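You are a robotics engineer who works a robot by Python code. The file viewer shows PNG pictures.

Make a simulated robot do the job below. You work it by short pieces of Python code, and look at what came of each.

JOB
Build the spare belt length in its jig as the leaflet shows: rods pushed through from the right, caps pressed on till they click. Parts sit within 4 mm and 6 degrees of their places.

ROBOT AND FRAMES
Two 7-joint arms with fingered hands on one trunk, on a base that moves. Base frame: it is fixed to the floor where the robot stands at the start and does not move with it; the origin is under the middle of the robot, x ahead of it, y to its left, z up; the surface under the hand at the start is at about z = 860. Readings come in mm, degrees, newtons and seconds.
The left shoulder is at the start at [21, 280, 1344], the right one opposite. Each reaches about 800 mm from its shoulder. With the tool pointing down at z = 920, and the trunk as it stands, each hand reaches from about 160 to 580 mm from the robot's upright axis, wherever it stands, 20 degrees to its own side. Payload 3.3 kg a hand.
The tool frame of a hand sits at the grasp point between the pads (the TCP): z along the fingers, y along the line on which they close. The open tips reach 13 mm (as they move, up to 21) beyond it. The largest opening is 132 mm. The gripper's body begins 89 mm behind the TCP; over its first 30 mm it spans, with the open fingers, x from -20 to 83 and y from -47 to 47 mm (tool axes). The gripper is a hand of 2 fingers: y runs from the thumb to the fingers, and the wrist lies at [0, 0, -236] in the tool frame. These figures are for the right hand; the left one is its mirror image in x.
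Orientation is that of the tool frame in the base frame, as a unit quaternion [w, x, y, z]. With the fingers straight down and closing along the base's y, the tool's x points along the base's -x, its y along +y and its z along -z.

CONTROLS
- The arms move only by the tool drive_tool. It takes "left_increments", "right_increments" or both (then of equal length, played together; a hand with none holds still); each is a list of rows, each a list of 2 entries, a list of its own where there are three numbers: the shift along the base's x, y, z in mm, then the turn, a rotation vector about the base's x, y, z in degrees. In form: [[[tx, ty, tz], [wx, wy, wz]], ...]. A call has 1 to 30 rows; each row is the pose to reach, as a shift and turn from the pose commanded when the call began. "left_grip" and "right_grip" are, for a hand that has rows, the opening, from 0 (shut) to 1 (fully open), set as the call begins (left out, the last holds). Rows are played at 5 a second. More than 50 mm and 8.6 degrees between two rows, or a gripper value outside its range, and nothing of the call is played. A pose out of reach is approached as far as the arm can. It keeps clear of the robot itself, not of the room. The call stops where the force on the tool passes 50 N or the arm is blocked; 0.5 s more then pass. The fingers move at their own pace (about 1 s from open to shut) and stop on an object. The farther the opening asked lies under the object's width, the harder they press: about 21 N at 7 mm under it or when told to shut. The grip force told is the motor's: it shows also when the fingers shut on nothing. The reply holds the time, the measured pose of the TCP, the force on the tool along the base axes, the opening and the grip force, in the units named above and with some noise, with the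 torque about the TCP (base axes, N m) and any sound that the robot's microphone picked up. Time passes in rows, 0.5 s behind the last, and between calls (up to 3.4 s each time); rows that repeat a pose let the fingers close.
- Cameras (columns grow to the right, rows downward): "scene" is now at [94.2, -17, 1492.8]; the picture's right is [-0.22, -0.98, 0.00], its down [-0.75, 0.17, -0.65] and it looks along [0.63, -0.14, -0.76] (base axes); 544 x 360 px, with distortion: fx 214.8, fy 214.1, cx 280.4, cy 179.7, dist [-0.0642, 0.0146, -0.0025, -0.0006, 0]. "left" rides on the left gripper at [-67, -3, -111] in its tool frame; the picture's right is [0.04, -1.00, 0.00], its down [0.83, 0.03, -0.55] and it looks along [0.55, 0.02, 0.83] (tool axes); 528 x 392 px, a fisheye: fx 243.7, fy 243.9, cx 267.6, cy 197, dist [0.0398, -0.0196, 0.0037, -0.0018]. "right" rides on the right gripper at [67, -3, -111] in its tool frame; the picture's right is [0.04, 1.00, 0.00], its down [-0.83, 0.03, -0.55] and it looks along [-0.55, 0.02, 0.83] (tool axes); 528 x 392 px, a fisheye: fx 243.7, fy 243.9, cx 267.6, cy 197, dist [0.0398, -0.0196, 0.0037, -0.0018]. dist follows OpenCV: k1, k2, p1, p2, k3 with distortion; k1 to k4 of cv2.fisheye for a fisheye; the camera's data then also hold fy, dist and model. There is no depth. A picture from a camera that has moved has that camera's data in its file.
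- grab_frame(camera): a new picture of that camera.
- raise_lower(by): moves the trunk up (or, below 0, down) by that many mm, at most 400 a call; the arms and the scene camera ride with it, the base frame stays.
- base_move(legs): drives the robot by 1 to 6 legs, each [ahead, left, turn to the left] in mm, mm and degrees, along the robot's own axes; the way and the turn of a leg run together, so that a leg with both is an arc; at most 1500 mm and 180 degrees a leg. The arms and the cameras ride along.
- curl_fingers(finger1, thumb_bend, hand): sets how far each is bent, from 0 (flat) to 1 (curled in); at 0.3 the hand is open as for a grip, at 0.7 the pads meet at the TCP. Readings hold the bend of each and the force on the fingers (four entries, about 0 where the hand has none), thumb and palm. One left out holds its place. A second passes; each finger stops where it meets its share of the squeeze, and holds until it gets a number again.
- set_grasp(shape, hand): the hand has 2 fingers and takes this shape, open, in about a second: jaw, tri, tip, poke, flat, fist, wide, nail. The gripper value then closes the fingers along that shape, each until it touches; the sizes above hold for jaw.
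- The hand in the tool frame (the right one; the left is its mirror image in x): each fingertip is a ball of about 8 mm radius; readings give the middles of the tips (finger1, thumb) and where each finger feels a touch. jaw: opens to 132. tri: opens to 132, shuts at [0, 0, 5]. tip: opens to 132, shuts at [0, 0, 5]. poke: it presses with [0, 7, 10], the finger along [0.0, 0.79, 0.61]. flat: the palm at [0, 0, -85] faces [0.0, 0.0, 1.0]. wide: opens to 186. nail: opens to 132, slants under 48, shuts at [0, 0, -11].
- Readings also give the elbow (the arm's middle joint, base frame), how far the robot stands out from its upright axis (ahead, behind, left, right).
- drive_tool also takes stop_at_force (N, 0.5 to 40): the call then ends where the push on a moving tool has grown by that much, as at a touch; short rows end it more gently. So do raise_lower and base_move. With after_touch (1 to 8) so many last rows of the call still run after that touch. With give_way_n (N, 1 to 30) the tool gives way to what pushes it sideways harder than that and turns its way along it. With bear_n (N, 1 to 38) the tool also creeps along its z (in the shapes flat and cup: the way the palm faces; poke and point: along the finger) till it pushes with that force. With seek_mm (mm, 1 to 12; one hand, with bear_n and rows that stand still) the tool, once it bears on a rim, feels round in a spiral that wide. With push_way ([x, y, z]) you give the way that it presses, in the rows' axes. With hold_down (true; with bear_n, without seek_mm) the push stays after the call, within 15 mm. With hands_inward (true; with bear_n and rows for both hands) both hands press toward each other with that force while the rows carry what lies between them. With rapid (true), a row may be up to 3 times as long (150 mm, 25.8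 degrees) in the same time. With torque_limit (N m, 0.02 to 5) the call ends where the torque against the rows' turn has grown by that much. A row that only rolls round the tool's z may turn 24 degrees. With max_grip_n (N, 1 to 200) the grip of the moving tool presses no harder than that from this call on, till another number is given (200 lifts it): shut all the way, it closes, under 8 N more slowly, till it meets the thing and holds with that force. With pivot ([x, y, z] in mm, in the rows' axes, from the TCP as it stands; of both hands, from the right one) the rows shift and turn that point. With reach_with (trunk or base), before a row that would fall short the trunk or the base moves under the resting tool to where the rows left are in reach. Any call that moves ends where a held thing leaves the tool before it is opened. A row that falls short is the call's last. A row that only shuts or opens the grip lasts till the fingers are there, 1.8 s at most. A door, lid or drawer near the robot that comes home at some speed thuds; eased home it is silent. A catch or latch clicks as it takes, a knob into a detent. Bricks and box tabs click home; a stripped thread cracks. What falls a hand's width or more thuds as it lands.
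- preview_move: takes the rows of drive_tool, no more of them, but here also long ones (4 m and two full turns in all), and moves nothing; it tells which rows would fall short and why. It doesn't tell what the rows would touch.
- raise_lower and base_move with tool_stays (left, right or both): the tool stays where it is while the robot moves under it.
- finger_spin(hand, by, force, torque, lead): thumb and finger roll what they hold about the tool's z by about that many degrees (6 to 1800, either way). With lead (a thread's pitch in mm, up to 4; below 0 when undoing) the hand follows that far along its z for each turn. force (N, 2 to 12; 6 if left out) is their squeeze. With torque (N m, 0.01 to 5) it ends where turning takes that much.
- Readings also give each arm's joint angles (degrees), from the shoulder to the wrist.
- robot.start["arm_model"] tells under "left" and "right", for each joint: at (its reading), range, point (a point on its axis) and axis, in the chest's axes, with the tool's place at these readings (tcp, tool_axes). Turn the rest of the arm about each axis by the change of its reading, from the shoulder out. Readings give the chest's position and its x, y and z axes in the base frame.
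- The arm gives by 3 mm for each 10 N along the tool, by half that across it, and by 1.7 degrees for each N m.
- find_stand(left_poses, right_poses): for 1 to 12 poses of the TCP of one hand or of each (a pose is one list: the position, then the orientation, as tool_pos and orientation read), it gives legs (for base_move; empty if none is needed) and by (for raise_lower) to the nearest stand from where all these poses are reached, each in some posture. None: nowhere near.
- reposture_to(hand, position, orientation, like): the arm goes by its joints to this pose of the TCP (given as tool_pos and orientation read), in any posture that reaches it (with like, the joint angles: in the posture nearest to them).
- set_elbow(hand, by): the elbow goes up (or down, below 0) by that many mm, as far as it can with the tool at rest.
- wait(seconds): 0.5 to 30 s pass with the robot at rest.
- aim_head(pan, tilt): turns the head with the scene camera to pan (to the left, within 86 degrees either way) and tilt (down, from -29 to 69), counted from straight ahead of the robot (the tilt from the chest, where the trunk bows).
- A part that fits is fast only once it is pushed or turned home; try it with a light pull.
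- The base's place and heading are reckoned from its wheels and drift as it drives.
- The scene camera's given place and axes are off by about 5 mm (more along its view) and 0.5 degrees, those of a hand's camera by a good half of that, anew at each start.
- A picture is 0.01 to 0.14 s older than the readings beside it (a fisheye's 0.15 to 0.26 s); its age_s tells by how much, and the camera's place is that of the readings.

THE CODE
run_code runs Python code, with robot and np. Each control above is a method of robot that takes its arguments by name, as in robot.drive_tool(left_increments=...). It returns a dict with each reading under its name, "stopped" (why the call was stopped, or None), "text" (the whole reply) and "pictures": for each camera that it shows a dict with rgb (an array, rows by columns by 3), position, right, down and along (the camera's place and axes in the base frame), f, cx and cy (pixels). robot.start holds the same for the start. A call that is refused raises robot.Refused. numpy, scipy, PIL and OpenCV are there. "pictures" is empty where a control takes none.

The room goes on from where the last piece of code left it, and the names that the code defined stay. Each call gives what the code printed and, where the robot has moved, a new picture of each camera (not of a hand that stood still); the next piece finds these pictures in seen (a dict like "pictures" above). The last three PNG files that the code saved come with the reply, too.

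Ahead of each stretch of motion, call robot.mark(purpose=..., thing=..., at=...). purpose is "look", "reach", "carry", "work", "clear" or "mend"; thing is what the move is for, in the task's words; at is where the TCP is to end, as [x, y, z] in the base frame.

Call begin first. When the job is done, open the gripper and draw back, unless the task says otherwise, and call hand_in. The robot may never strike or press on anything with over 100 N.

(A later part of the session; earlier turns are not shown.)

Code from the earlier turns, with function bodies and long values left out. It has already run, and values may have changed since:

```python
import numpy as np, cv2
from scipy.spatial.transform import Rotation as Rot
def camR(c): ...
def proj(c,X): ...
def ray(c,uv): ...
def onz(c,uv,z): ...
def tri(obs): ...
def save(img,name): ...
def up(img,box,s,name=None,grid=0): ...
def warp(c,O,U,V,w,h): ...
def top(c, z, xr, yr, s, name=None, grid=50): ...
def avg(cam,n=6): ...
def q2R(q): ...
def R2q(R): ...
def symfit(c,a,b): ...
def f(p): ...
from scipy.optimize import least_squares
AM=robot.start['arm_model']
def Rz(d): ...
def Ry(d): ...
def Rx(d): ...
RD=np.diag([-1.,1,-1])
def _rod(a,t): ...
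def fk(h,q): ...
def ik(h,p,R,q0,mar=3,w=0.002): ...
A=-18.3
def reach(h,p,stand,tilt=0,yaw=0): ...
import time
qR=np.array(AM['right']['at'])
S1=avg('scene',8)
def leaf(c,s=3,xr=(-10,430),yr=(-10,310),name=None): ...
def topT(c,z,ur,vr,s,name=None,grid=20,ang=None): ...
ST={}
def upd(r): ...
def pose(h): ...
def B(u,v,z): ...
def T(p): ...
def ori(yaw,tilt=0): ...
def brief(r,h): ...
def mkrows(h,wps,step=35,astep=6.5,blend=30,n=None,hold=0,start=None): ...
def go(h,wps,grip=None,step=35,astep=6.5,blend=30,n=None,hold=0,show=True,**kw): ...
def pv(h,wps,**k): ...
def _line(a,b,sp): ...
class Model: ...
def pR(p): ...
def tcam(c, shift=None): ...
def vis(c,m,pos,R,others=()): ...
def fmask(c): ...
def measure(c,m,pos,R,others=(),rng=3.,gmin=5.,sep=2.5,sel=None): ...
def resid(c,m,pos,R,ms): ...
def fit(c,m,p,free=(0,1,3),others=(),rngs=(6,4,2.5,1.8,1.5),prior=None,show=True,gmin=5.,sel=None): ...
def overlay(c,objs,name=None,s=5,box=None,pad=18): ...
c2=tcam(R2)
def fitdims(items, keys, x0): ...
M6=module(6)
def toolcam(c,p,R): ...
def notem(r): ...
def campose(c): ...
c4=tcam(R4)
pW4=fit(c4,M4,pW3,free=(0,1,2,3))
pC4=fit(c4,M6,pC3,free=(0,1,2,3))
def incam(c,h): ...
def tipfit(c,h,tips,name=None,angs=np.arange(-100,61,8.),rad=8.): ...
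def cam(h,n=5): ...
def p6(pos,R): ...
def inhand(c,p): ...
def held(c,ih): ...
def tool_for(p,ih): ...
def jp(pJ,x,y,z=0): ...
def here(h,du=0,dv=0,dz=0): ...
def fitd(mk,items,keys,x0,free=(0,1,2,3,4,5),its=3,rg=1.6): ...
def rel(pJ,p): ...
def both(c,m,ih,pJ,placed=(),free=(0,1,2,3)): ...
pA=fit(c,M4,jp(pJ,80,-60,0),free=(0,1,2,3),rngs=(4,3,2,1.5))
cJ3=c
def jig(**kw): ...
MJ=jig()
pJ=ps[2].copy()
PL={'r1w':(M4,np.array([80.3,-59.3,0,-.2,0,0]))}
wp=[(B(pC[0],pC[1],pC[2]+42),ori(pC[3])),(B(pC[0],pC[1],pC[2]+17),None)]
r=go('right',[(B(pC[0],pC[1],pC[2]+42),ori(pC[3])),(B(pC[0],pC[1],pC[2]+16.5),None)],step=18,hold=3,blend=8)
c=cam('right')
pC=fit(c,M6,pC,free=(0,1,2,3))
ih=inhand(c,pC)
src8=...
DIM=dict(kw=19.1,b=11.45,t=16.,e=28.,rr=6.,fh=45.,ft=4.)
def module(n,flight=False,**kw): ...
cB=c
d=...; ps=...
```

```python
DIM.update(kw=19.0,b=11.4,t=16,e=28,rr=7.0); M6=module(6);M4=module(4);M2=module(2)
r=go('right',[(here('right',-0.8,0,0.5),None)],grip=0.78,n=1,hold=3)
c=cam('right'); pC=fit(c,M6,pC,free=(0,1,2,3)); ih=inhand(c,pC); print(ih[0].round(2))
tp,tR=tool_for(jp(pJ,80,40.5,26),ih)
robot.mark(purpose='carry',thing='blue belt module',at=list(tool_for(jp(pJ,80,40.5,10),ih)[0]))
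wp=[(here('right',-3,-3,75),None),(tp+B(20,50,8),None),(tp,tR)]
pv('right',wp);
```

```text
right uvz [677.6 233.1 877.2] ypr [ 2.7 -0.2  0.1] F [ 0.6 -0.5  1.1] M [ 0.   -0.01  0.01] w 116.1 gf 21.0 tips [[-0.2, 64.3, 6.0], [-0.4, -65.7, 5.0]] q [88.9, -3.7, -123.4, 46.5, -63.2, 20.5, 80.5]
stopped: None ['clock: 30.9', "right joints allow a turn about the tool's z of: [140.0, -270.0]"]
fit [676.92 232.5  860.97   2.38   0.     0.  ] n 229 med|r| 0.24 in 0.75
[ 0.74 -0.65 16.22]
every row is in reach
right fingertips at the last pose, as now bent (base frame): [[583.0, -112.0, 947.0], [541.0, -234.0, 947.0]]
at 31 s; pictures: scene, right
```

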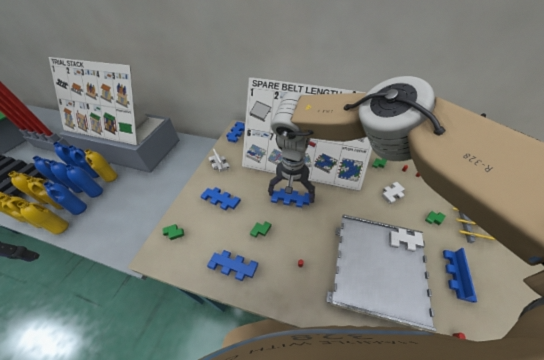

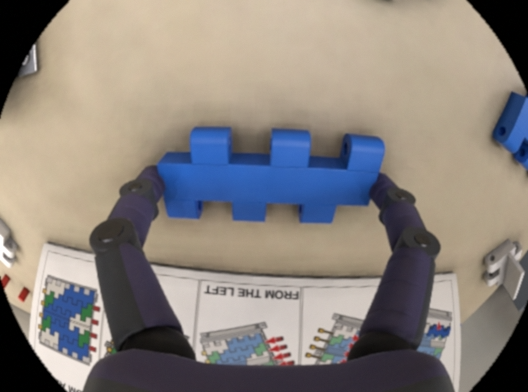

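```python
src9=r'''
def comp(pJ,q): return p6(np.array(pJ[:3])+pR(pJ)@np.array(q[:3]),pR(pJ)@pR(q))
def rel(pJ,p): return p6((np.array(p[:3])-pJ[:3])@pR(pJ),pR(pJ).T@pR(p))
def O3(m,p): return (m,np.array(p[:3]),pR(p))
def fitasm(c,pJ,occ=(),rngs=(6,4,2.5,1.5),tiltw=1.5,usej=True,keys=None):
    pJ=np.array(pJ,float); p0=pJ.copy()
    parts=[(MJ,np.zeros(6))]+[PL[k] for k in PL]; nm=['jig']+list(PL)
    use=[i for i in range(len(parts)) if (i==0 and usej) or (i>0 and (keys is None or nm[i] in keys))]
    for rg in rngs:
        W=[O3(m,comp(pJ,q)) for m,q in parts]
        mss={i:measure(c,*W[i],[w for j,w in enumerate(W) if j!=i and (i==0 or j==0 or abs(parts[j][1][0]-parts[i][1][0])<95)]+list(occ),rg) for i in use}
        def f(x):
            r=[]
            for i in use:
                p=comp(x,parts[i][1]); r.append(resid(c,parts[i][0],p[:3],pR(p),mss[i]))
            r=np.concatenate(r); fs=max(.25,rg/6); r=np.sign(r)*fs*np.sqrt(np.log1p((r/fs)**2))
            return np.r_[r,tiltw*x[4:6]]
        s=least_squares(f,pJ,max_nfev=15); pJ=s.x
    print('asm',pJ.round(2),'n',len(s.fun),'med',np.median(np.abs(s.fun)).round(2))
    return pJ
def fitplaced(c,pJ,keys,occ=(),update=False,rngs=(2.5,1.5,1.2),free=(0,1,2,3)):
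    out={}
    for k in keys:
        m,q=PL[k]; oth=[O3(MJ,pJ)]+[O3(PL[j][0],comp(pJ,PL[j][1])) for j in PL if j!=k and abs(PL[j][1][0]-q[0])<95]+list(occ)
        p=fit(c,m,comp(pJ,q),free=free,others=oth,rngs=rngs,show=False,prior=[.05,.05,.5,.05,.1,.1])
        n=len(measure(c,m,p[:3],pR(p),oth,1.2)[0])
        out[k]=rel(pJ,p); print('  ',k,out[k].round(2),'n',n)
        if update: PL[k]=(m,np.array([out[k][0],out[k][1],ZB,out[k][3],0,0]))
    return out
ZB=1.0
def look(h,m,ih,pJ,keys=(),free=(0,1,2,3),name='a.png',box=(40,0,500,300)):
    c=cam(h); pH=fit(c,m,held(c,ih),free=free,rngs=(3,2,1.5),prior=[0,0,0,0,.3,.3])
    occ=[O3(m,pH)]; pJ=fitasm(c,pJ,occ); print('held',rel(pJ,pH).round(2),'inhand',inhand(c,pH)[0].round(2))
    o=fitplaced(c,pJ,keys,occ)
    if name: overlay(c,[(m,pH),(MJ,pJ)]+[(PL[k][0],comp(pJ,o.get(k,PL[k][1]))) for k in PL],name,box=box)
    return c,pH,pJ,o
'''
open('lib9.py','w').write(src9); exec(src9)
PL={'r1w':(M4,np.array([80.3,-59.3,ZB,-.2,0,0]))}
r=go('right',wp,hold=3)
c,pH,pJ,o=look('right',M6,ih,pJ,['r1w'],free=(0,1,2,3,4,5))
```

```text
right uvz [585.5  14.5 951. ] ypr [-0.5 -0.3 -0.3] F [-1.1 -0.4 -0.2] M [-0.03  0.01  0.01] w 116.0 gf 21.5 tips [[-0.2, 64.3, 6.0], [-0.4, -65.7, 5.0]] q [105.0, 44.9, -116.4, 127.5, -71.3, -1.8, 108.1]
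stopped: None ['clock: 34.3', "right joints allow a turn about the tool's z of: [60.0, -280.0]"]
fit [585.19  13.9  934.5   -0.69  -0.84  -0.55] n 220 med|r| 0.27 in 0.73
asm [505.46 -28.06 908.58  -0.74  -0.06  -0.71] n 271 med 0.15
held [79.21 42.66 26.37  0.04 -0.78  0.16] inhand [ 0.36 -0.48 16.5 ]
   r1w [ 80.28 -59.26   0.98  -0.2   -0.     0.  ] n 121
at 34 s; pictures: scene, right, a.png
```

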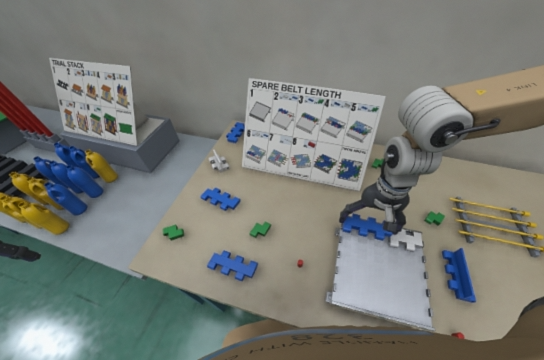

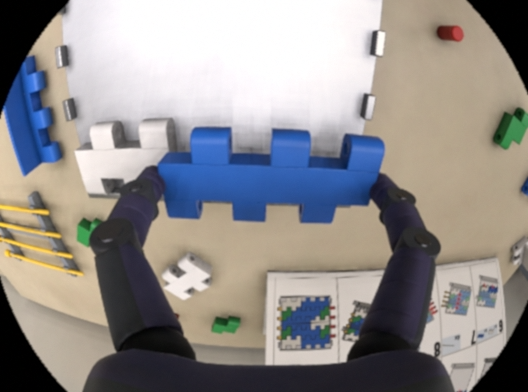

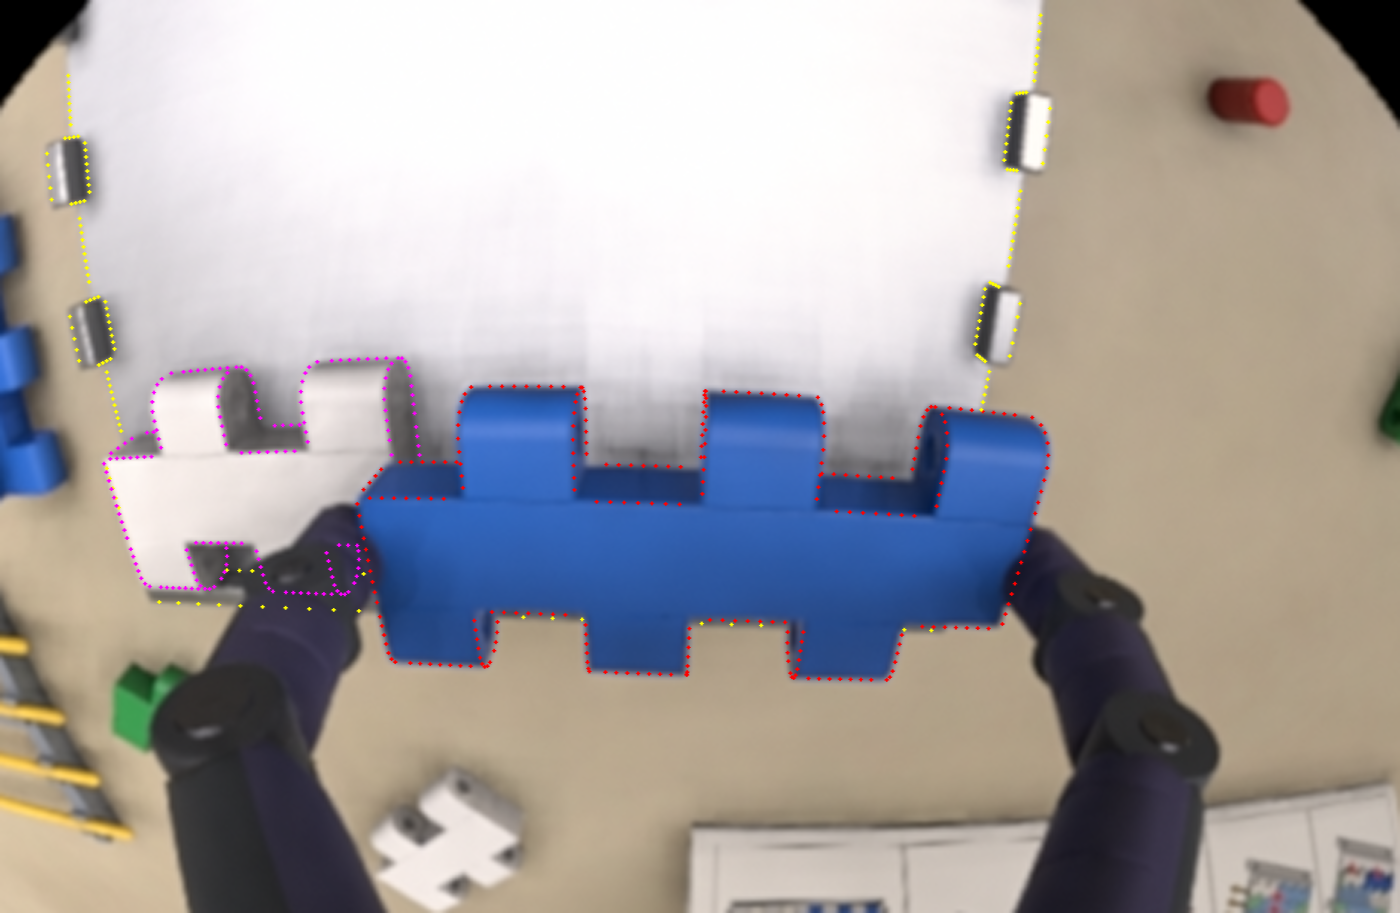

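```python
LOG=[]
def corr(h,pH,pJ,tgt,rot=False,**k):
    q=rel(pJ,pH); d=pR(pJ)@(np.array(tgt[:3])-q[:3])
    R=None
    if rot:
        R=Rz(tgt[3]-q[3])@pose(h)[1]
    print('cmd',d.round(2),'dyaw',round(tgt[3]-q[3],2) if rot else 0)
    k.setdefault('hold',3)
    return go(h,[(here(h,*d),R)],**k)
r=corr('right',pH,pJ,[80.2,40.7,19.5,0],n=2)
c,pH,pJ,o=look('right',M6,ih,pJ,['r1w'],free=(0,1,2,3,4,5),name=None)
```

```text
cmd [ 0.97 -2.06 -6.85] dyaw 0
right uvz [588.2  12.4 946. ] ypr [-0.5 -0.2 -0.2] F [-0.2  0.  -1. ] M [0.02 0.02 0.01] w 116.0 gf 20.7 tips [[-0.2, 64.3, 6.0], [-0.4, -65.7, 5.0]] q [104.2, 45.4, -116.8, 127.1, -70.9, -2.8, 107.1]
stopped: None ['clock: 35.4', "right joints allow a turn about the tool's z of: [60.0, -280.0]"]
fit [587.93  11.89 929.49  -0.68  -0.76  -0.39] n 227 med|r| 0.28 in 0.75
asm [506.67 -28.67 910.11  -0.74   0.09  -0.59] n 269 med 0.16
held [80.69 41.4  19.93  0.05 -0.85  0.2 ] inhand [ 0.36 -0.49 16.51]
   r1w [ 80.24 -59.25   0.96  -0.19  -0.    -0.  ] n 122
at 35 s; pictures: scene, right
```

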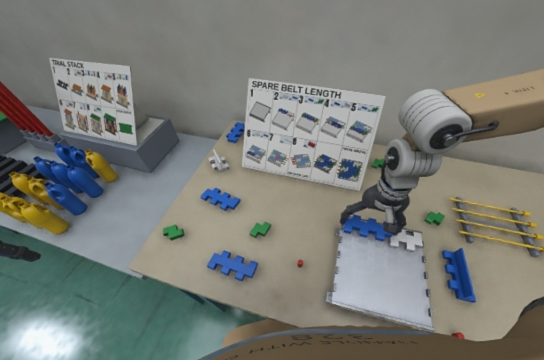

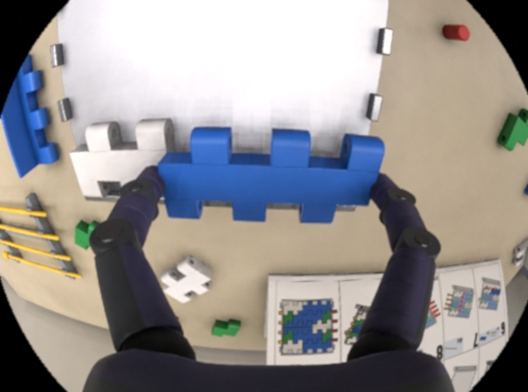

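```python
r=corr('right',pH,pJ,[80.2,40.7,13.0,0],n=3)
print(r.get('right_mean force'))
c,pH,pJ,o=look('right',M6,ih,pJ,['r1w'],free=(0,1,2,3,4,5),name=None)
```

```text
cmd [-0.51 -0.77 -6.92] dyaw 0
right uvz [589.1   9.9 938.8] ypr [-0.5 -0.3 -0.3] F [ 1.4 -0.6 -0.5] M [0.01 0.03 0.01] w 116.0 gf 21.1 tips [[-0.2, 64.3, 6.0], [-0.4, -65.7, 5.0]] q [103.1, 45.5, -117.2, 126.6, -70.5, -3.9, 106.4]
stopped: None ['clock: 36.7', "right joints allow a turn about the tool's z of: [60.0, -280.0]"]
[0.06, 0.13, -0.12]
fit [588.79   9.3  922.3   -0.67  -0.88  -0.46] n 226 med|r| 0.26 in 0.74
asm [507.18 -30.03 909.33  -0.74   0.06  -0.65] n 260 med 0.18
held [81.08 40.23 13.51  0.06 -0.94  0.19] inhand [ 0.38 -0.49 16.5 ]
   r1w [ 80.24 -59.33   0.86  -0.27   0.     0.  ] n 117
at 37 s; pictures: scene, right
```

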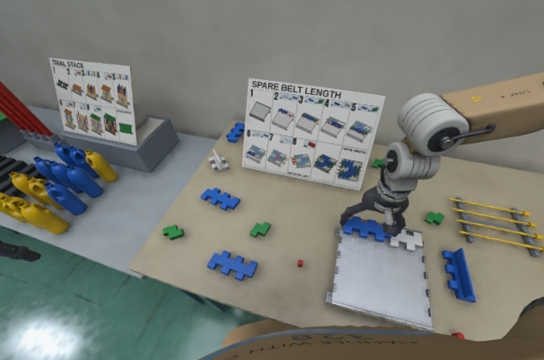

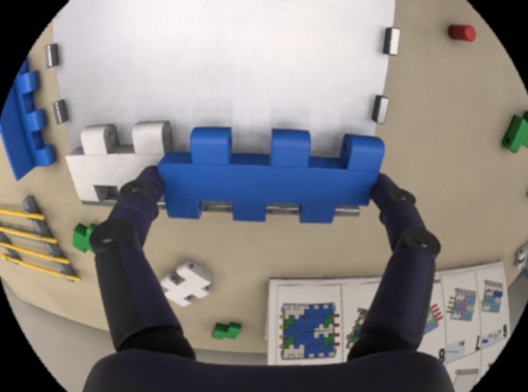

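```python
r=corr('right',pH,pJ,[80.2,40.7,12.5,0],n=1)
print(r.get('right_mean force'))
c,pH,pJ,o=look('right',M6,ih,pJ,['r1w'],free=(0,1,2,3,4,5),name=None)
```

```text
cmd [-0.88  0.47 -1.01] dyaw 0
right uvz [588.3  10.  939.3] ypr [-0.5 -0.3 -0.3] F [-0.1 -1.2  0.1] M [-0.07  0.01  0.  ] w 116.0 gf 21.4 tips [[-0.2, 64.3, 6.0], [-0.4, -65.7, 5.0]] q [103.0, 45.4, -117.2, 126.6, -70.5, -4.0, 106.6]
stopped: None ['clock: 37.6', "right joints allow a turn about the tool's z of: [60.0, -280.0]"]
[0.51, 0.29, 0.65]
fit [587.97   9.42 922.82  -0.73  -0.86  -0.56] n 226 med|r| 0.26 in 0.72
asm [507.02 -29.86 910.25  -0.76   0.06  -0.49] n 260 med 0.15
held [80.4  40.25 13.01  0.03 -0.92 -0.06] inhand [ 0.41 -0.52 16.48]
   r1w [ 80.13 -59.08   1.13   0.03  -0.    -0.  ] n 115
at 38 s; pictures: scene
```

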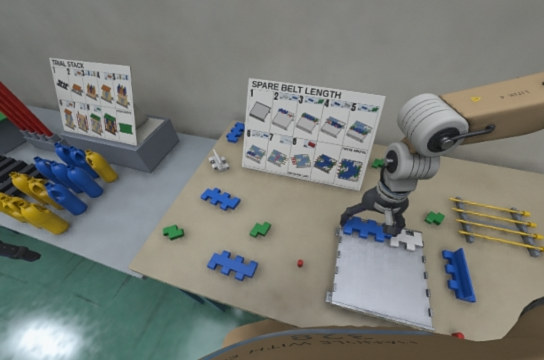

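```python
r=go('right',[(here('right',0,0.4,1.2),None)],n=1,hold=2); print(r.get('right_mean force'))
c,pH,pJ,o=look('right',M6,ih,pJ,['r1w'],free=(0,1,2,3,4,5),name=None)
q=rel(pJ,pH)
if abs(r['right_moment'][0])<0.05 and abs(q[1]-40.7)<1 and abs(q[0]-80.3)<1:
    robot.mark(purpose='clear',thing='blue belt module',at=list(here('right',0,0,40)))
    r=go('right',[(here('right'),None)],n=1,hold=3,grip=1.0)
    PL['r1b']=(M6,np.array([q[0],q[1],ZB,0,0,0]))
    c=cam('right'); pJ=fitasm(c,pJ); o=fitplaced(c,pJ,['r1w','r1b'],update=True)
    overlay(c,[(MJ,pJ)]+[(PL[k][0],comp(pJ,PL[k][1])) for k in PL],'a.png',box=(40,0,500,300))
```

```text
right uvz [588.5  10.2 939.8] ypr [-0.5 -0.3 -0.3] F [-0.2 -0.8 -0.7] M [0.02 0.01 0.01] w 116.0 gf 21.0 tips [[-0.2, 64.3, 6.0], [-0.4, -65.7, 5.0]] q [103.1, 45.5, -117.2, 126.7, -70.5, -3.9, 106.5]
stopped: None ['clock: 38.3', "right joints allow a turn about the tool's z of: [60.0, -280.0]"]
[-0.47, -0.31, -0.74]
fit [588.14   9.58 923.32  -0.71  -0.86  -0.55] n 224 med|r| 0.26 in 0.75
asm [506.96 -29.88 910.18  -0.73  -0.06  -0.41] n 261 med 0.17
held [80.68 40.41 13.35  0.01 -0.8  -0.13] inhand [ 0.4  -0.52 16.48]
   r1w [ 80.13 -59.06   1.13   0.07  -0.     0.  ] n 118
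right uvz [587.4   9.1 940.2] ypr [-0.5 -0.3 -0.3] F [ 0.5 -0.6  0.5] M [ 0.03 -0.01  0.01] w 130.9 gf 0.0 tips [[0.2, 73.7, 5.4], [-0.4, -74.8, 5.3]] q [103.1, 45.5, -117.1, 126.7, -70.5, -3.9, 106.5]
stopped: None ['clock: 39.9', "right joints allow a turn about the tool's z of: [60.0, -280.0]"]
asm [505.26 -31.32 910.8   -0.3    0.    -0.5 ] n 461 med 0.23
   r1w [ 80.33 -59.34   0.94  -0.31   0.     0.  ] n 116
   r1b [79.62 40.05  1.21 -0.99  0.01  0.  ] n 237
at 40 s; pictures: scene, right, a.png
```

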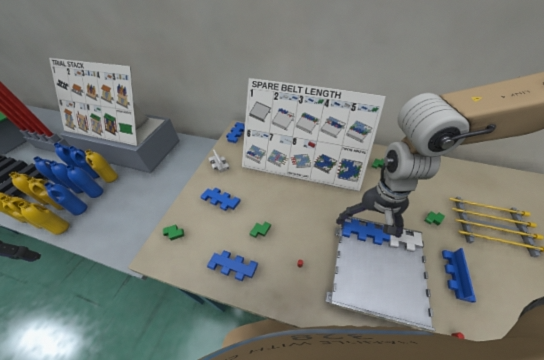

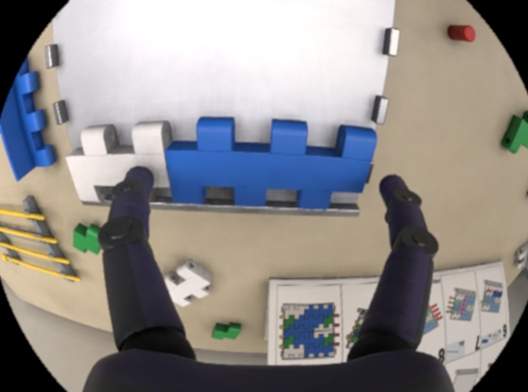

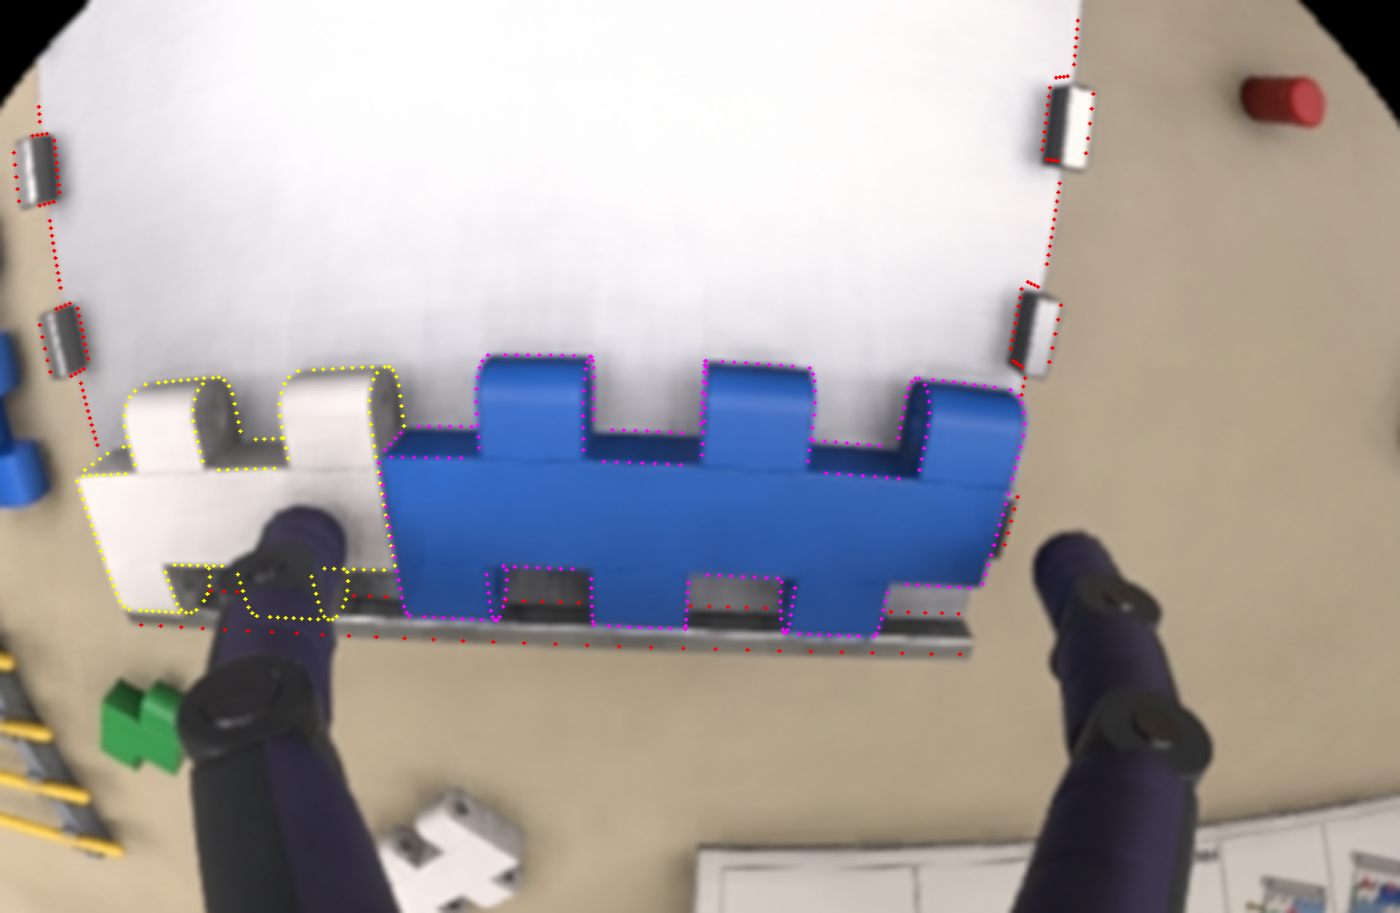

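```python
def settle(c,pJ,new,others=(),name='a.png',box=(40,0,500,300)):
    old=[k for k in PL if k not in new]
    pJ=fitasm(c,pJ,keys=old); fitplaced(c,pJ,list(new),update=True,rngs=(4,2.5,1.5,1.2))
    pJ=fitasm(c,pJ,keys=[],rngs=(2,1.5)) if False else pJ
    if others: fitplaced(c,pJ,list(others),update=True)
    if name: overlay(c,[(MJ,pJ)]+[(PL[k][0],comp(pJ,PL[k][1])) for k in PL],name,box=box)
    return pJ
PL['r1w']=(M4,np.array([80.13,-59.06,ZB,.07,0,0]))
pJ=settle(c,[505.9,-31,910.5,-.73,0,-.4],['r1b'],['r1w'])
# parts on the table, from the head camera
S3=avg('scene',8); s3=tcam(S3); s1=tcam(S1)
up(S3['rgb'],(140,110,340,290),6.5,'b.png',10);
```

```text
asm [505.96 -31.1  910.6   -0.71  -0.12  -0.49] n 300 med 0.15
   r1b [78.67 40.4   1.22 -0.57 -0.    0.  ] n 236
   r1w [ 80.08 -58.98   1.     0.14  -0.     0.  ] n 124
at 40 s; pictures: a.png, b.png
```

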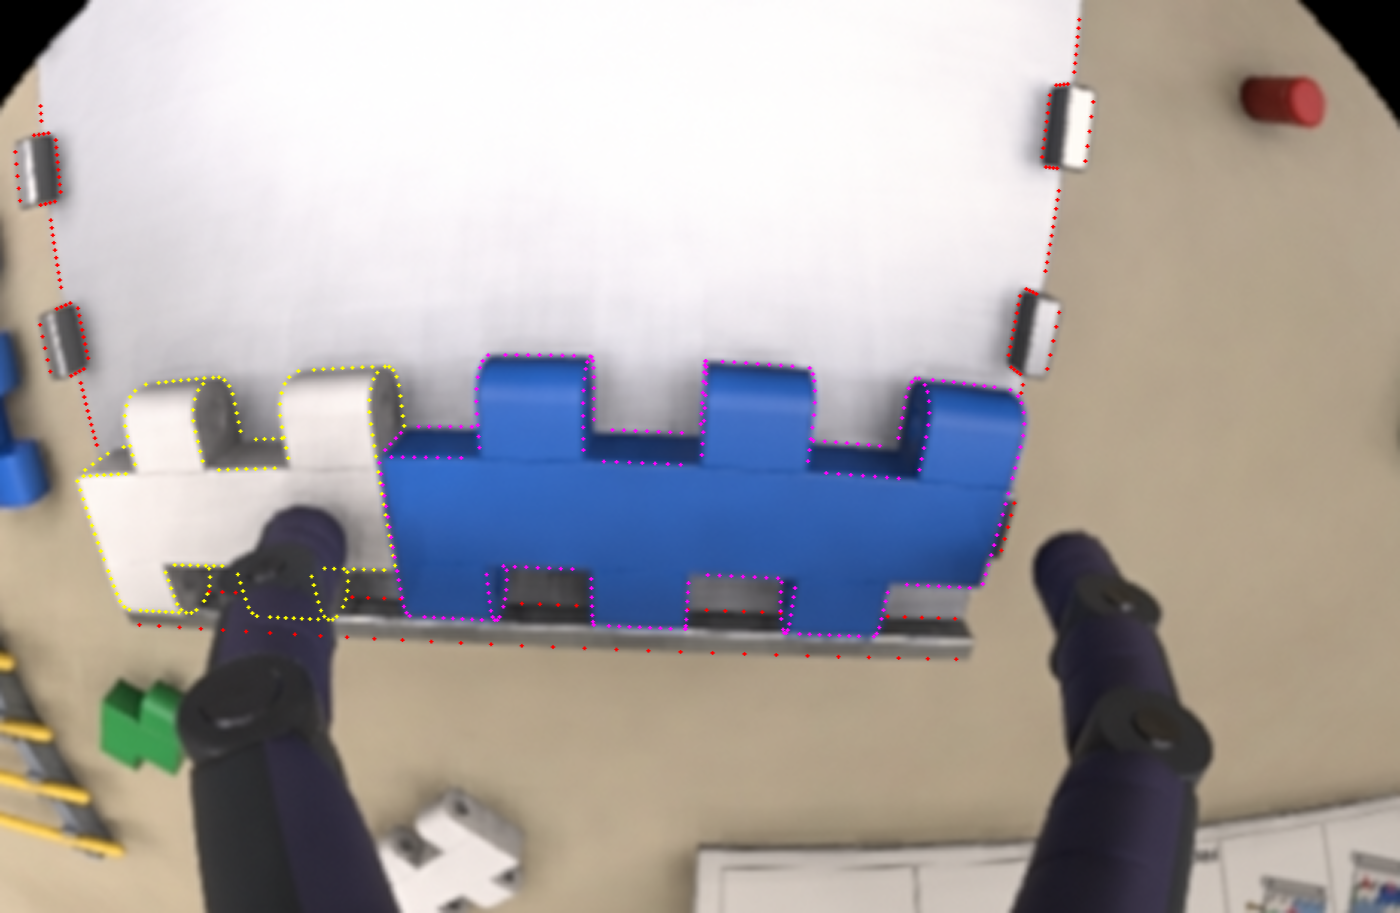

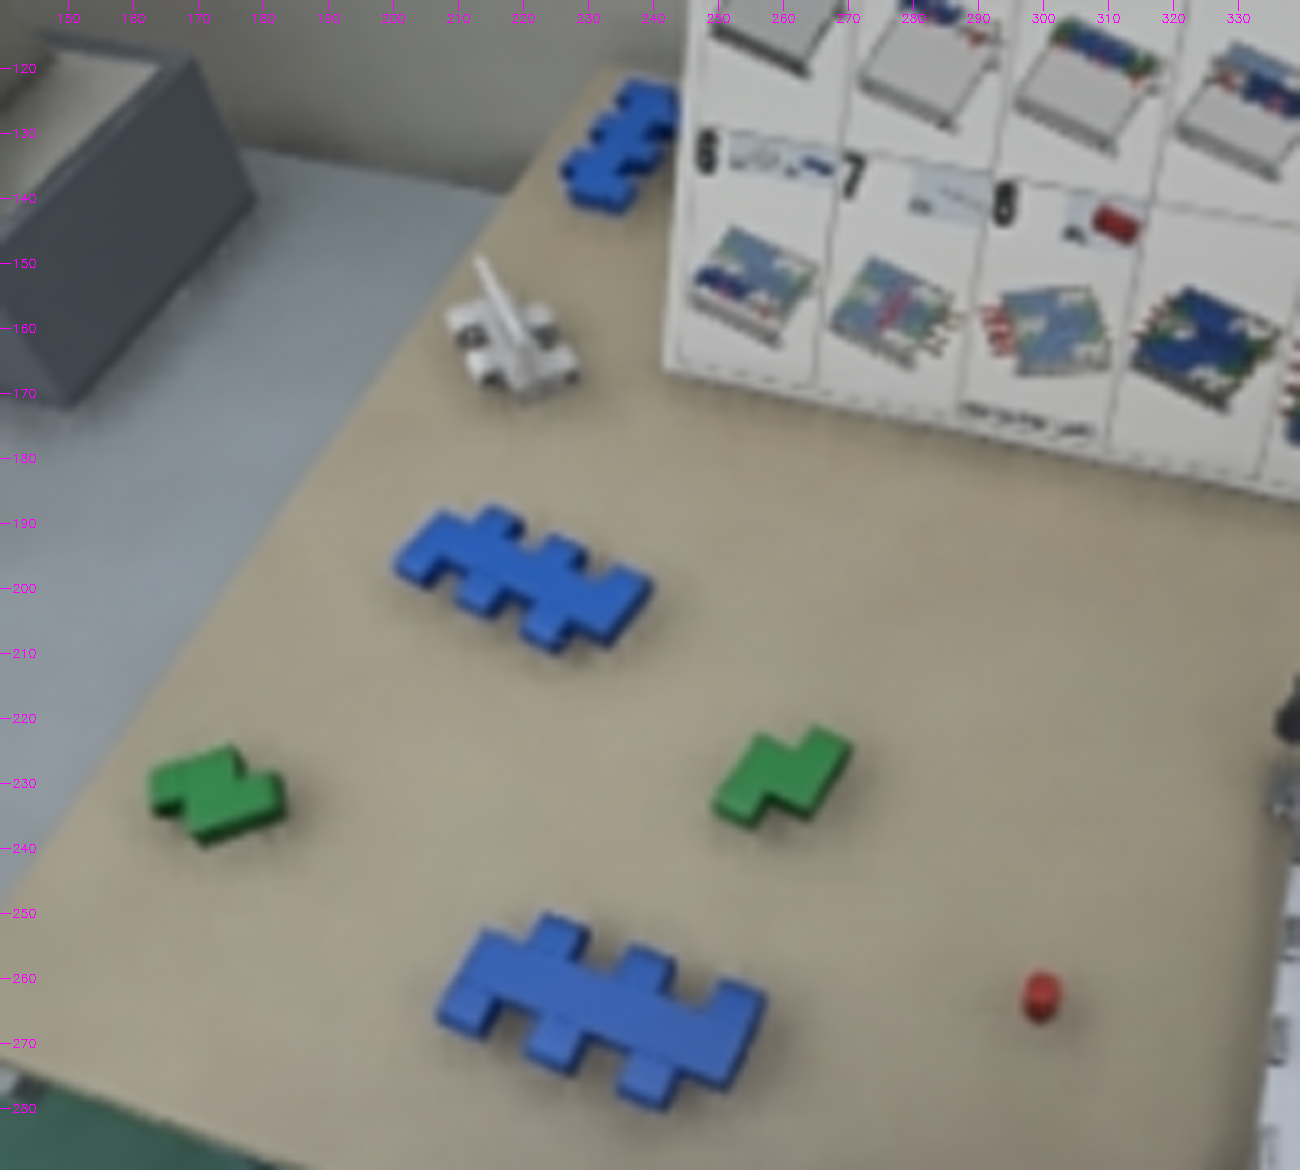

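```python
RDh={'right':RD,'left':np.diag([1.,-1,-1])}
def ori(yaw,tilt=0,h='right'): return Rz(A+yaw)@Ry(-tilt)@RDh[h]
def brief(r,h):
    for h in ([h] if h in('left','right') else ['left','right']):
        p=np.array(r[h+'_tool_pos']); R=q2R(r[h+'_orientation'])
        e=Rot.from_matrix(Rz(-A)@R@RDh[h].T).as_euler('ZYX',degrees=True)
        print(h,'uvz',T(p).round(1),'ypr',e.round(1),'F',T(r.get(h+'_mean force',r[h+'_ft_force'])).round(1),'M',T(r[h+'_moment']).round(2),'w',r[h+'_width'],'gf',r[h+'_finger_force'],'tips',r[h+'_fingertips'],'q',r[h+'_joint angles'])
    extra=[l for l in r['text'].split('\n') if not l.startswith(('left_','right_','trunk travel','robot x','stands out','chest','head pan','right joints allow','left joints allow'))]
    print('   stopped:',r['stopped'],extra)
M6F=module(6,True);M4F=module(4,True)
def search(c,m,p,yaws,zf=True):
    best=None
    for y in yaws:
        q=np.array([p[0],p[1],p[2],y,0,0.])
        try: q=fit(c,m,q,free=(0,1,3),rngs=(5,3,2,1.5),show=False)
        except Exception as e: continue
        ms=measure(c,m,q[:3],pR(q),(),1.5); rr=resid(c,m,q[:3],pR(q),ms)/np.maximum(ms[3],1e-6)
        sc=(ms[3]*np.exp(-rr**2/.3)).sum()
        if best is None or sc>best[0]: best=(sc,q)
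    print(best[1].round(1),round(best[0],1)); return best[1]
TB={}
TB['bA']=search(s3,M6,[423,329,860],[-5,5]); TB['bB']=search(s3,M6,[610,449,860],[-15,-5])
TB['g1']=search(s3,M2,[541,290,860],[-15,0,15]); TB['g2']=search(s3,M2,[460,537,860],range(-90,90,20))
TB['wF']=search(s3,M4F,[749,522,860],range(-90,90,20)); TB['bD']=search(s3,M6,[934,520,860],range(-90,90,20))
TB['g3']=search(cJ3,M2,[708,-214,860],[-50,-35,-20]); TB['g4']=search(c,M2,[912,-51,860],range(-90,90,20))
TB['w2']=search(c,M4,[784,-94,860],[30,45,60]); TB['bF']=search(cJ3,M6F,[553,-238,860],[-95,-85])
MT={'bA':M6,'bB':M6,'g1':M2,'g2':M2,'wF':M4F,'bD':M6,'g3':M2,'g4':M2,'w2':M4,'bF':M6F}
overlay(s3,[(MT[k],TB[k]) for k in ('bA','bB','g1','g2','wF','bD')],'a.png');
overlay(cJ3,[(MT[k],TB[k]) for k in ('g3','g4','w2','bF')],'b.png');
```

```text
[422.8 326.6 860.   -4.7   0.    0. ] 128.4
[608.9 447.7 860.  -12.9   0.    0. ] 157.3
[539.2 289.1 860.  -12.1   0.    0. ] 50.0
[463.6 528.9 860.  -52.9   0.    0. ] 87.7
[754.2 521.3 860.  -47.1   0.    0. ] 118.7
[943.3 531.7 860.  -93.8   0.    0. ] 127.4
[ 714.1 -213.   860.   -31.2    0.     0. ] 44.4
[916.3 -52.9 860.  -18.    0.    0. ] 63.0
[783.9 -91.9 860.   43.6   0.    0. ] 69.2
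[ 548.1 -238.8  860.   -85.8    0.     0. ] 43.6
at 40 s; pictures: a.png, b.png
```

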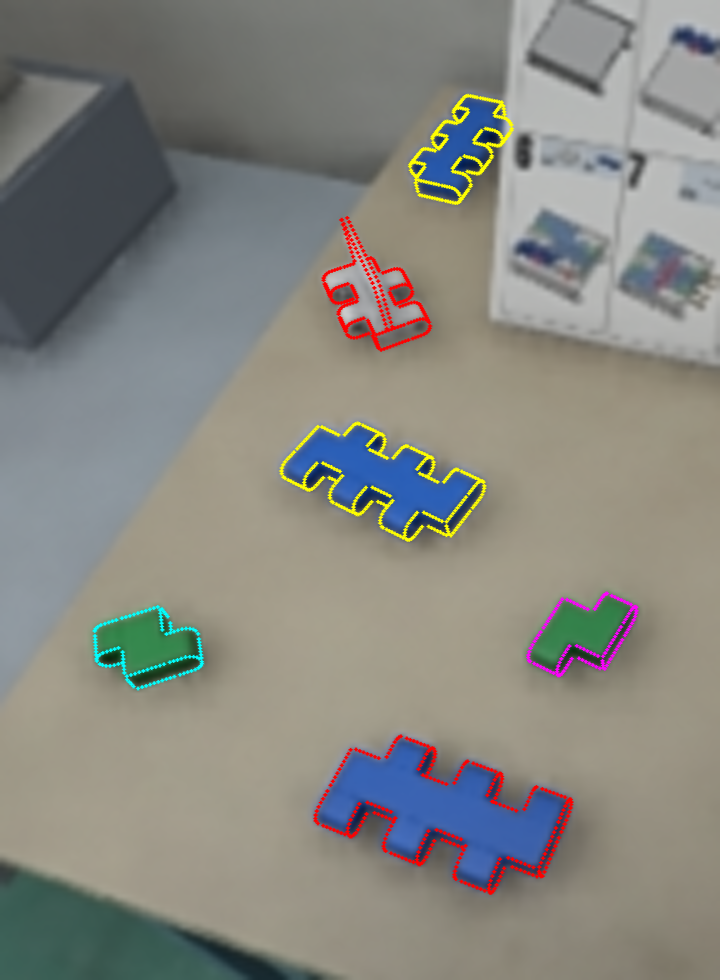

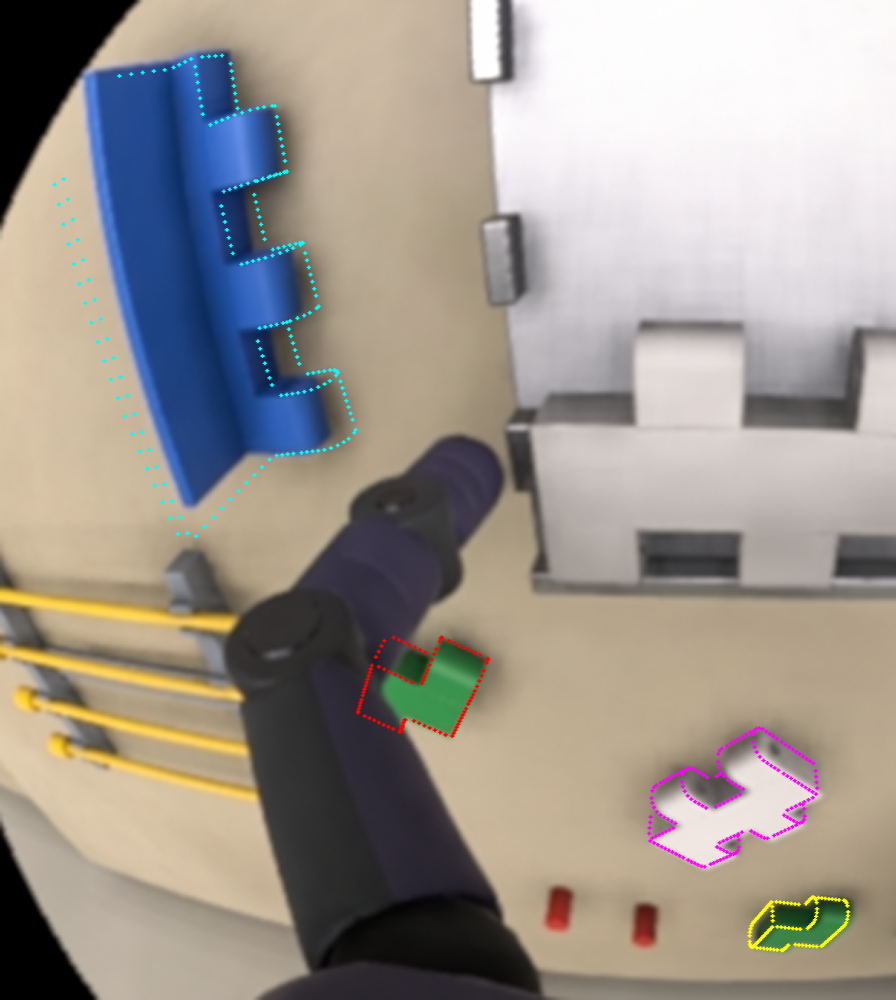

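```python
robot.mark(purpose='reach',thing='green belt module',at=list(B(706,-213,960)))
wp=[(here('right',0,0,40),None),(B(700,-213,965),ori(-31))]
rr=pv('right',wp)
if 'every row is in reach' in rr['text']:
    r=go('right',wp,grip=0.42,step=42)
    x,y,hd=r['robot x, y, heading']
    pl=np.array([x,y,0])+Rz(hd)@np.array([300,350,1020.])
    Rl=Rz(hd)@RDh['left']
    q,e=ik('left',np.array([292,350,1020-1273.]),RDh['left'],qR); print(q.round(1),e)
    robot.mark(purpose='reach',thing='blue belt module',at=list(B(423,327,877)))
    try:
        r=upd(robot.reposture_to(hand='left',position=[float(v) for v in pl],orientation=R2q(Rl),like=[float(v) for v in q])); brief(r,'left')
    except robot.Refused as e: print('refused',e)
```

```text
every row is in reach
right fingertips at the last pose, as now bent (base frame): [[654.0, -372.0, 960.0], [542.0, -469.0, 959.0]]
right uvz [ 701.  -210.7  964. ] ypr [-31.1   0.1   0.2] F [ 0.3  0.7 -0.2] M [-0.    0.01 -0.02] w 55.6 gf 0.2 tips [[-0.5, 36.0, 4.8], [0.2, -36.7, 4.9]] q [117.9, 79.3, -124.9, 96.4, -81.2, 4.0, 74.5]
   stopped: None ['clock: 42.6']
[ 123.9   56.8 -121.5  128.9  -77.    12.6   68.5] 7.296626777545158e-05
refused it found no way there; nothing moved
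at 43 s; pictures: scene, right
```

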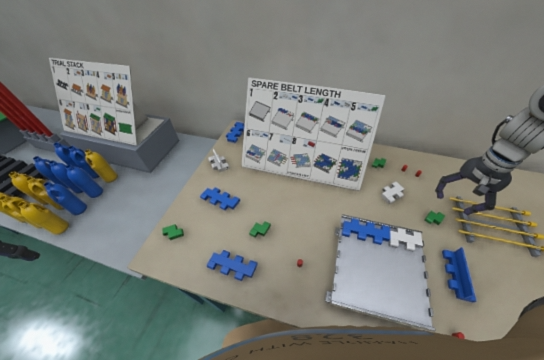

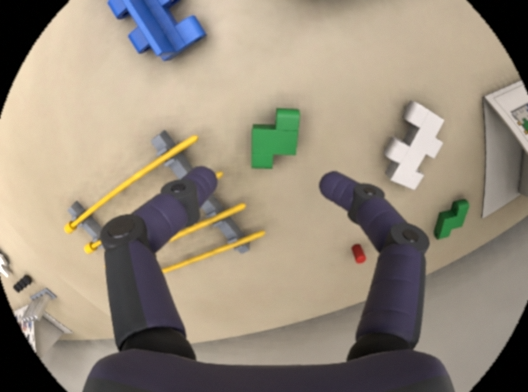

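```python
cG3=cam('right'); TB['g3']=fit(cG3,M2,TB['g3'],free=(0,1,2,3))
qL=np.array(ST['left_joint angles']); print(qL)
def pathdev(h,qa,qb,n=21):
    P=[];E=[];Z=[]
    for s in np.linspace(0,1,n):
        p,R,pts=fk(h,qa+(qb-qa)*s); P.append(p);E.append(pts[3]);Z.append(R[:,2])
    P=np.array(P); a,b=P[0],P[-1]; d=b-a; L=np.linalg.norm(d)
    t=np.clip((P-a)@d/max(L*L,1e-6),0,1); dev=np.linalg.norm(P-a-t[:,None]*d,axis=1)
    return dev.max(),min(a[2],b[2])-P[:,2].min(),P,np.array(E),np.array(Z)
dv,sk,P,E,Z=pathdev('left',qL,q); print(dv,sk); print(np.c_[P,E,Z*100].round()[::2])
# null-space scan for a few tool poses
for pos in ([450,350,-220],[480,300,-250],[430,420,-280]):
    print(pos)
    for j3 in range(100,-131,-25):
        best=None
        for s0 in ([100,0,j3,70,j3*.6,20,0],[50,20,j3,60,0,80,0],[90,30,j3,70,j3*.6,-20,0]):
            rg=np.array(AM['left']['range'],float); rg[2]=[j3-.5,j3+.5]; rg[6]=[-1,1]
            f=lambda qq: np.r_[fk('left',qq)[0]-pos,200*(fk('left',qq)[1][:,2]-[0,0,-1])]
            s=least_squares(f,np.clip(s0,rg[:,0]+.01,rg[:,1]-.01),bounds=(rg[:,0],rg[:,1]),max_nfev=30)
            if best is None or s.cost<best.cost: best=s
            if s.cost<.1: break
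        print('  ',best.x.round(),round(np.sqrt(2*best.cost),1),fk('left',best.x)[2][3].round())
```

```text
fit [ 710.1  -209.98  862.47  -31.11    0.      0.  ] n 89 med|r| 0.14 in 0.91
[112.3  -9.1  93.4 108.2  83.3  20.4 -99.6]
804.9095866156546 0.0
[[ 315.  465. -203.  286.  262.  111.    1.   -0. -100.]
 [ 219.  645.  -88.  279.  294.  126.   -8.   50.  -86.]
 [  56.  713.   81.  270.  322.  139.  -40.   76.  -51.]
 [-103.  634.  251.  259.  347.  148.  -77.   64.  -10.]
 [-183.  438.  373.  249.  370.  153.  -96.   18.   21.]
 [-142.  204.  411.  239.  391.  153.  -86.  -40.   33.]
 [   5.   23.  353.  230.  413.  149.  -49.  -85.   20.]
 [ 191.  -40.  215.  220.  436.  140.   -4.  -99.  -12.]
 [ 333.   25.   35.  208.  461.  127.   27.  -81.  -52.]
 [ 371.  177. -137.  192.  486.  110.   28.  -42.  -86.]
 [ 292.  350. -253.  172.  510.   90.   -0.   -0. -100.]]
[450, 350, -220]
   [107. -23. 100.  81.  84.  15.  -1.] 16.6 [284. 192.  77.]
   [ 87. -23.  75.  68.  84.  -4.   1.] 98.9 [294. 191.  -6.]
   [ 91.   6.  50.   2.  84. -45.  -1.] 105.2 [302. 331.  24.]
   [ 89.   4.  25.   2.  84. -71.  -1.] 86.2 [305. 314.  24.]
   [-36. 147.   0. 102. -12.  32.  -0.] 71.4 [182. 438. 182.]
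   [ 45.  65. -25. 110. -84.  -9.   1.] 119.1 [127. 540. -74.]
   [ 67.  63. -50. 103. -84.  -6.   1.] 97.4 [163. 529. -41.]
   [ 88.  56. -75.  95. -84.  -0.  -1.] 70.1 [199. 507.   2.]
   [ 106.   44. -100.   85.  -84.   10.   -1.] 30.0 [235. 464.  60.]
   [ 117.   32. -125.   76.  -77.   27.   -0.] 0.3 [252. 415. 106.]
[480, 300, -250]
   [100. -23. 100.  66.  84.  11.  -1.] 18.3 [290. 192.  47.]
   [ 85. -23.  75.  52.  84.  -7.   1.] 82.5 [294. 191. -14.]
   [ 89.  -2.  50.   2.  84. -44.  -1.] 69.5 [307. 292.  17.]
   [ 88.  -4.  25.   2.  84. -69.  -1.] 51.0 [307. 274.  16.]
   [  61.    2.    0.   52.    1. -115.   -1.] 58.2 [ 283.  292. -115.]
   [ 45.  51. -25. 100. -84. -21.   1.] 123.9 [ 171.  497. -119.]
   [ 66.  50. -50.  91. -84. -14.   1.] 95.3 [210. 488. -67.]
   [ 85.  43. -75.  82. -84.  -4.   1.] 61.5 [245. 460. -10.]
   [ 101.   31. -100.   70.  -84.   10.   -1.] 18.0 [276. 404.  48.]
   [ 110.   21. -125.   66.  -74.   28.   -1.] 0.0 [282. 365.  85.]
[430, 420, -280]
   [ 99.  -9. 100.  73.  84.  11.   0.] 0.6 [304. 263.  41.]
   [ 81. -23.  75.  84.  84.  -7.   1.] 60.9 [292. 191. -35.]
   [ 85.  14.  50.   2.  84. -45.  -1.] 74.6 [293. 373.  -3.]
   [ 84.  12.  25.   2.  84. -71.  -1.] 58.1 [298. 354.  -4.]
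   [-47. 147.   0.  94. -17.  31.  -1.] 34.4 [212. 438. 149.]
   [ 39.  67. -25. 102. -84. -14.   1.] 90.2 [114. 543. -80.]
   [ 60.  65. -50.  95. -84. -10.   1.] 70.6 [148. 535. -53.]
   [ 81.  60. -75.  87. -84.  -5.   1.] 47.0 [183. 519. -18.]
   [  98.   50. -100.   78.  -84.    6.    1.] 12.8 [221. 486.  27.]
   [ 111.   43. -125.   78.  -73.   19.    1.] 0.0 [233. 463.  68.]
at 43 s; pictures: none, as the robot has not moved
```

```python
from scipy.optimize import minimize
rgL=np.array(AM['left']['range'],float)
def segcost(qa,qb):
    dv,sk,P,E,Z=pathdev('left',qa,qb,9)
    L=np.linalg.norm(np.diff(P,axis=0),axis=1).sum()
    c=max(dv-150,0)**2*.05+max(sk-30,0)**2*.2+np.maximum(-320-P[:,2],0).max()**2*.2+np.maximum(250-E[:,1],0).max()**2*.1+np.maximum(P[:,2]-150,0).max()**2*.01+np.maximum(250-P[:,0],0).max()**2*.05
    return c+.1*L+.15*np.abs(qb-qa)[:6].max(),dv,sk
best=[]
qE=q.copy()
rng=np.random.default_rng(0)
t0=time.time()
for s0 in ([40,10,0,90,0,-60,0],[60,10,0,50,0,-90,0],[80,5,-10,20,0,-60,0],[20,20,0,100,0,-80,0]):
    f=lambda x: segcost(qL,np.r_[x,-15])[0]+segcost(np.r_[x,-15],qE)[0]
    s=minimize(f,np.array(s0[:6],float),method='Powell',bounds=[(a+6,b-6) for a,b in rgL[:6]],options=dict(maxfev=1500,xtol=.5))
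    qm=np.r_[s.x,-15]; print(qm.round(),round(s.fun),np.round(segcost(qL,qm)),np.round(segcost(qm,qE)),fk('left',qm)[0].round(),fk('left',qm)[1][:,2].round(2))
    best.append((s.fun,qm))
qm=min(best,key=lambda b:b[0])[1]
for a,b in ((qL,qm),(qm,qE)):
    dv,sk,P,E,Z=pathdev('left',a,b,7); print(np.c_[P,E,Z*100].round())
print(time.time()-t0)
```

```text
[  90.   37.   12.   73.  -78. -107.  -15.] 2960 [1478.  273.    0.] [1482.  308.    0.] [473. 657. 143.] [ 0.6   0.7  -0.39]
[ 56. -12. -16.  44.  78. 104. -15.] 2027 [1418.  299.    0.] [609. 221.   0.] [412. 143. 102.] [-0.33 -0.25  0.91]
[ 100.    5.  -81.   32.   77. -108.  -15.] 1774 [1118.  270.    0.] [656. 239.   0.] [590. 415.  92.] [ 0.44  0.82 -0.36]
[ -15.   82.   20.   89.  -76. -109.  -15.] 1056 [771. 193.   9.] [285. 200.  16.] [216. 831. -50.] [-0.15  0.97  0.16]
[[ 315.  465. -203.  286.  262.  111.    1.   -0. -100.]
 [ 202.  727. -189.  302.  338.   12.  -17.   64.  -75.]
 [ 133.  870.    2.  265.  409.  -78.  -19.   98.   -7.]
 [ 249.  863.  137.  192.  471. -132.   30.   91.   28.]
 [ 369.  817.   45.  111.  520. -137.   57.   81.  -12.]
 [ 307.  820.  -88.   51.  553.  -98.   13.   92.  -38.]
 [ 216.  831.  -50.   33.  569.  -38.  -15.   97.   16.]]
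[[ 216.  831.  -50.   33.  569.  -38.  -15.   97.   16.]
 [ 309.  779. -161.   53.  564.  -59.   15.   96.  -23.]
 [ 406.  661. -234.   87.  555.  -68.   44.   72.  -54.]
 [ 459.  513. -264.  127.  544.  -56.   59.   35.  -73.]
 [ 446.  391. -269.  161.  532.  -22.   52.    5.  -85.]
 [ 382.  335. -267.  179.  521.   29.   29.   -7.  -95.]
 [ 292.  350. -253.  172.  510.   90.   -0.   -0. -100.]]
15.145704507827759
at 43 s; pictures: none, as the robot has not moved
```

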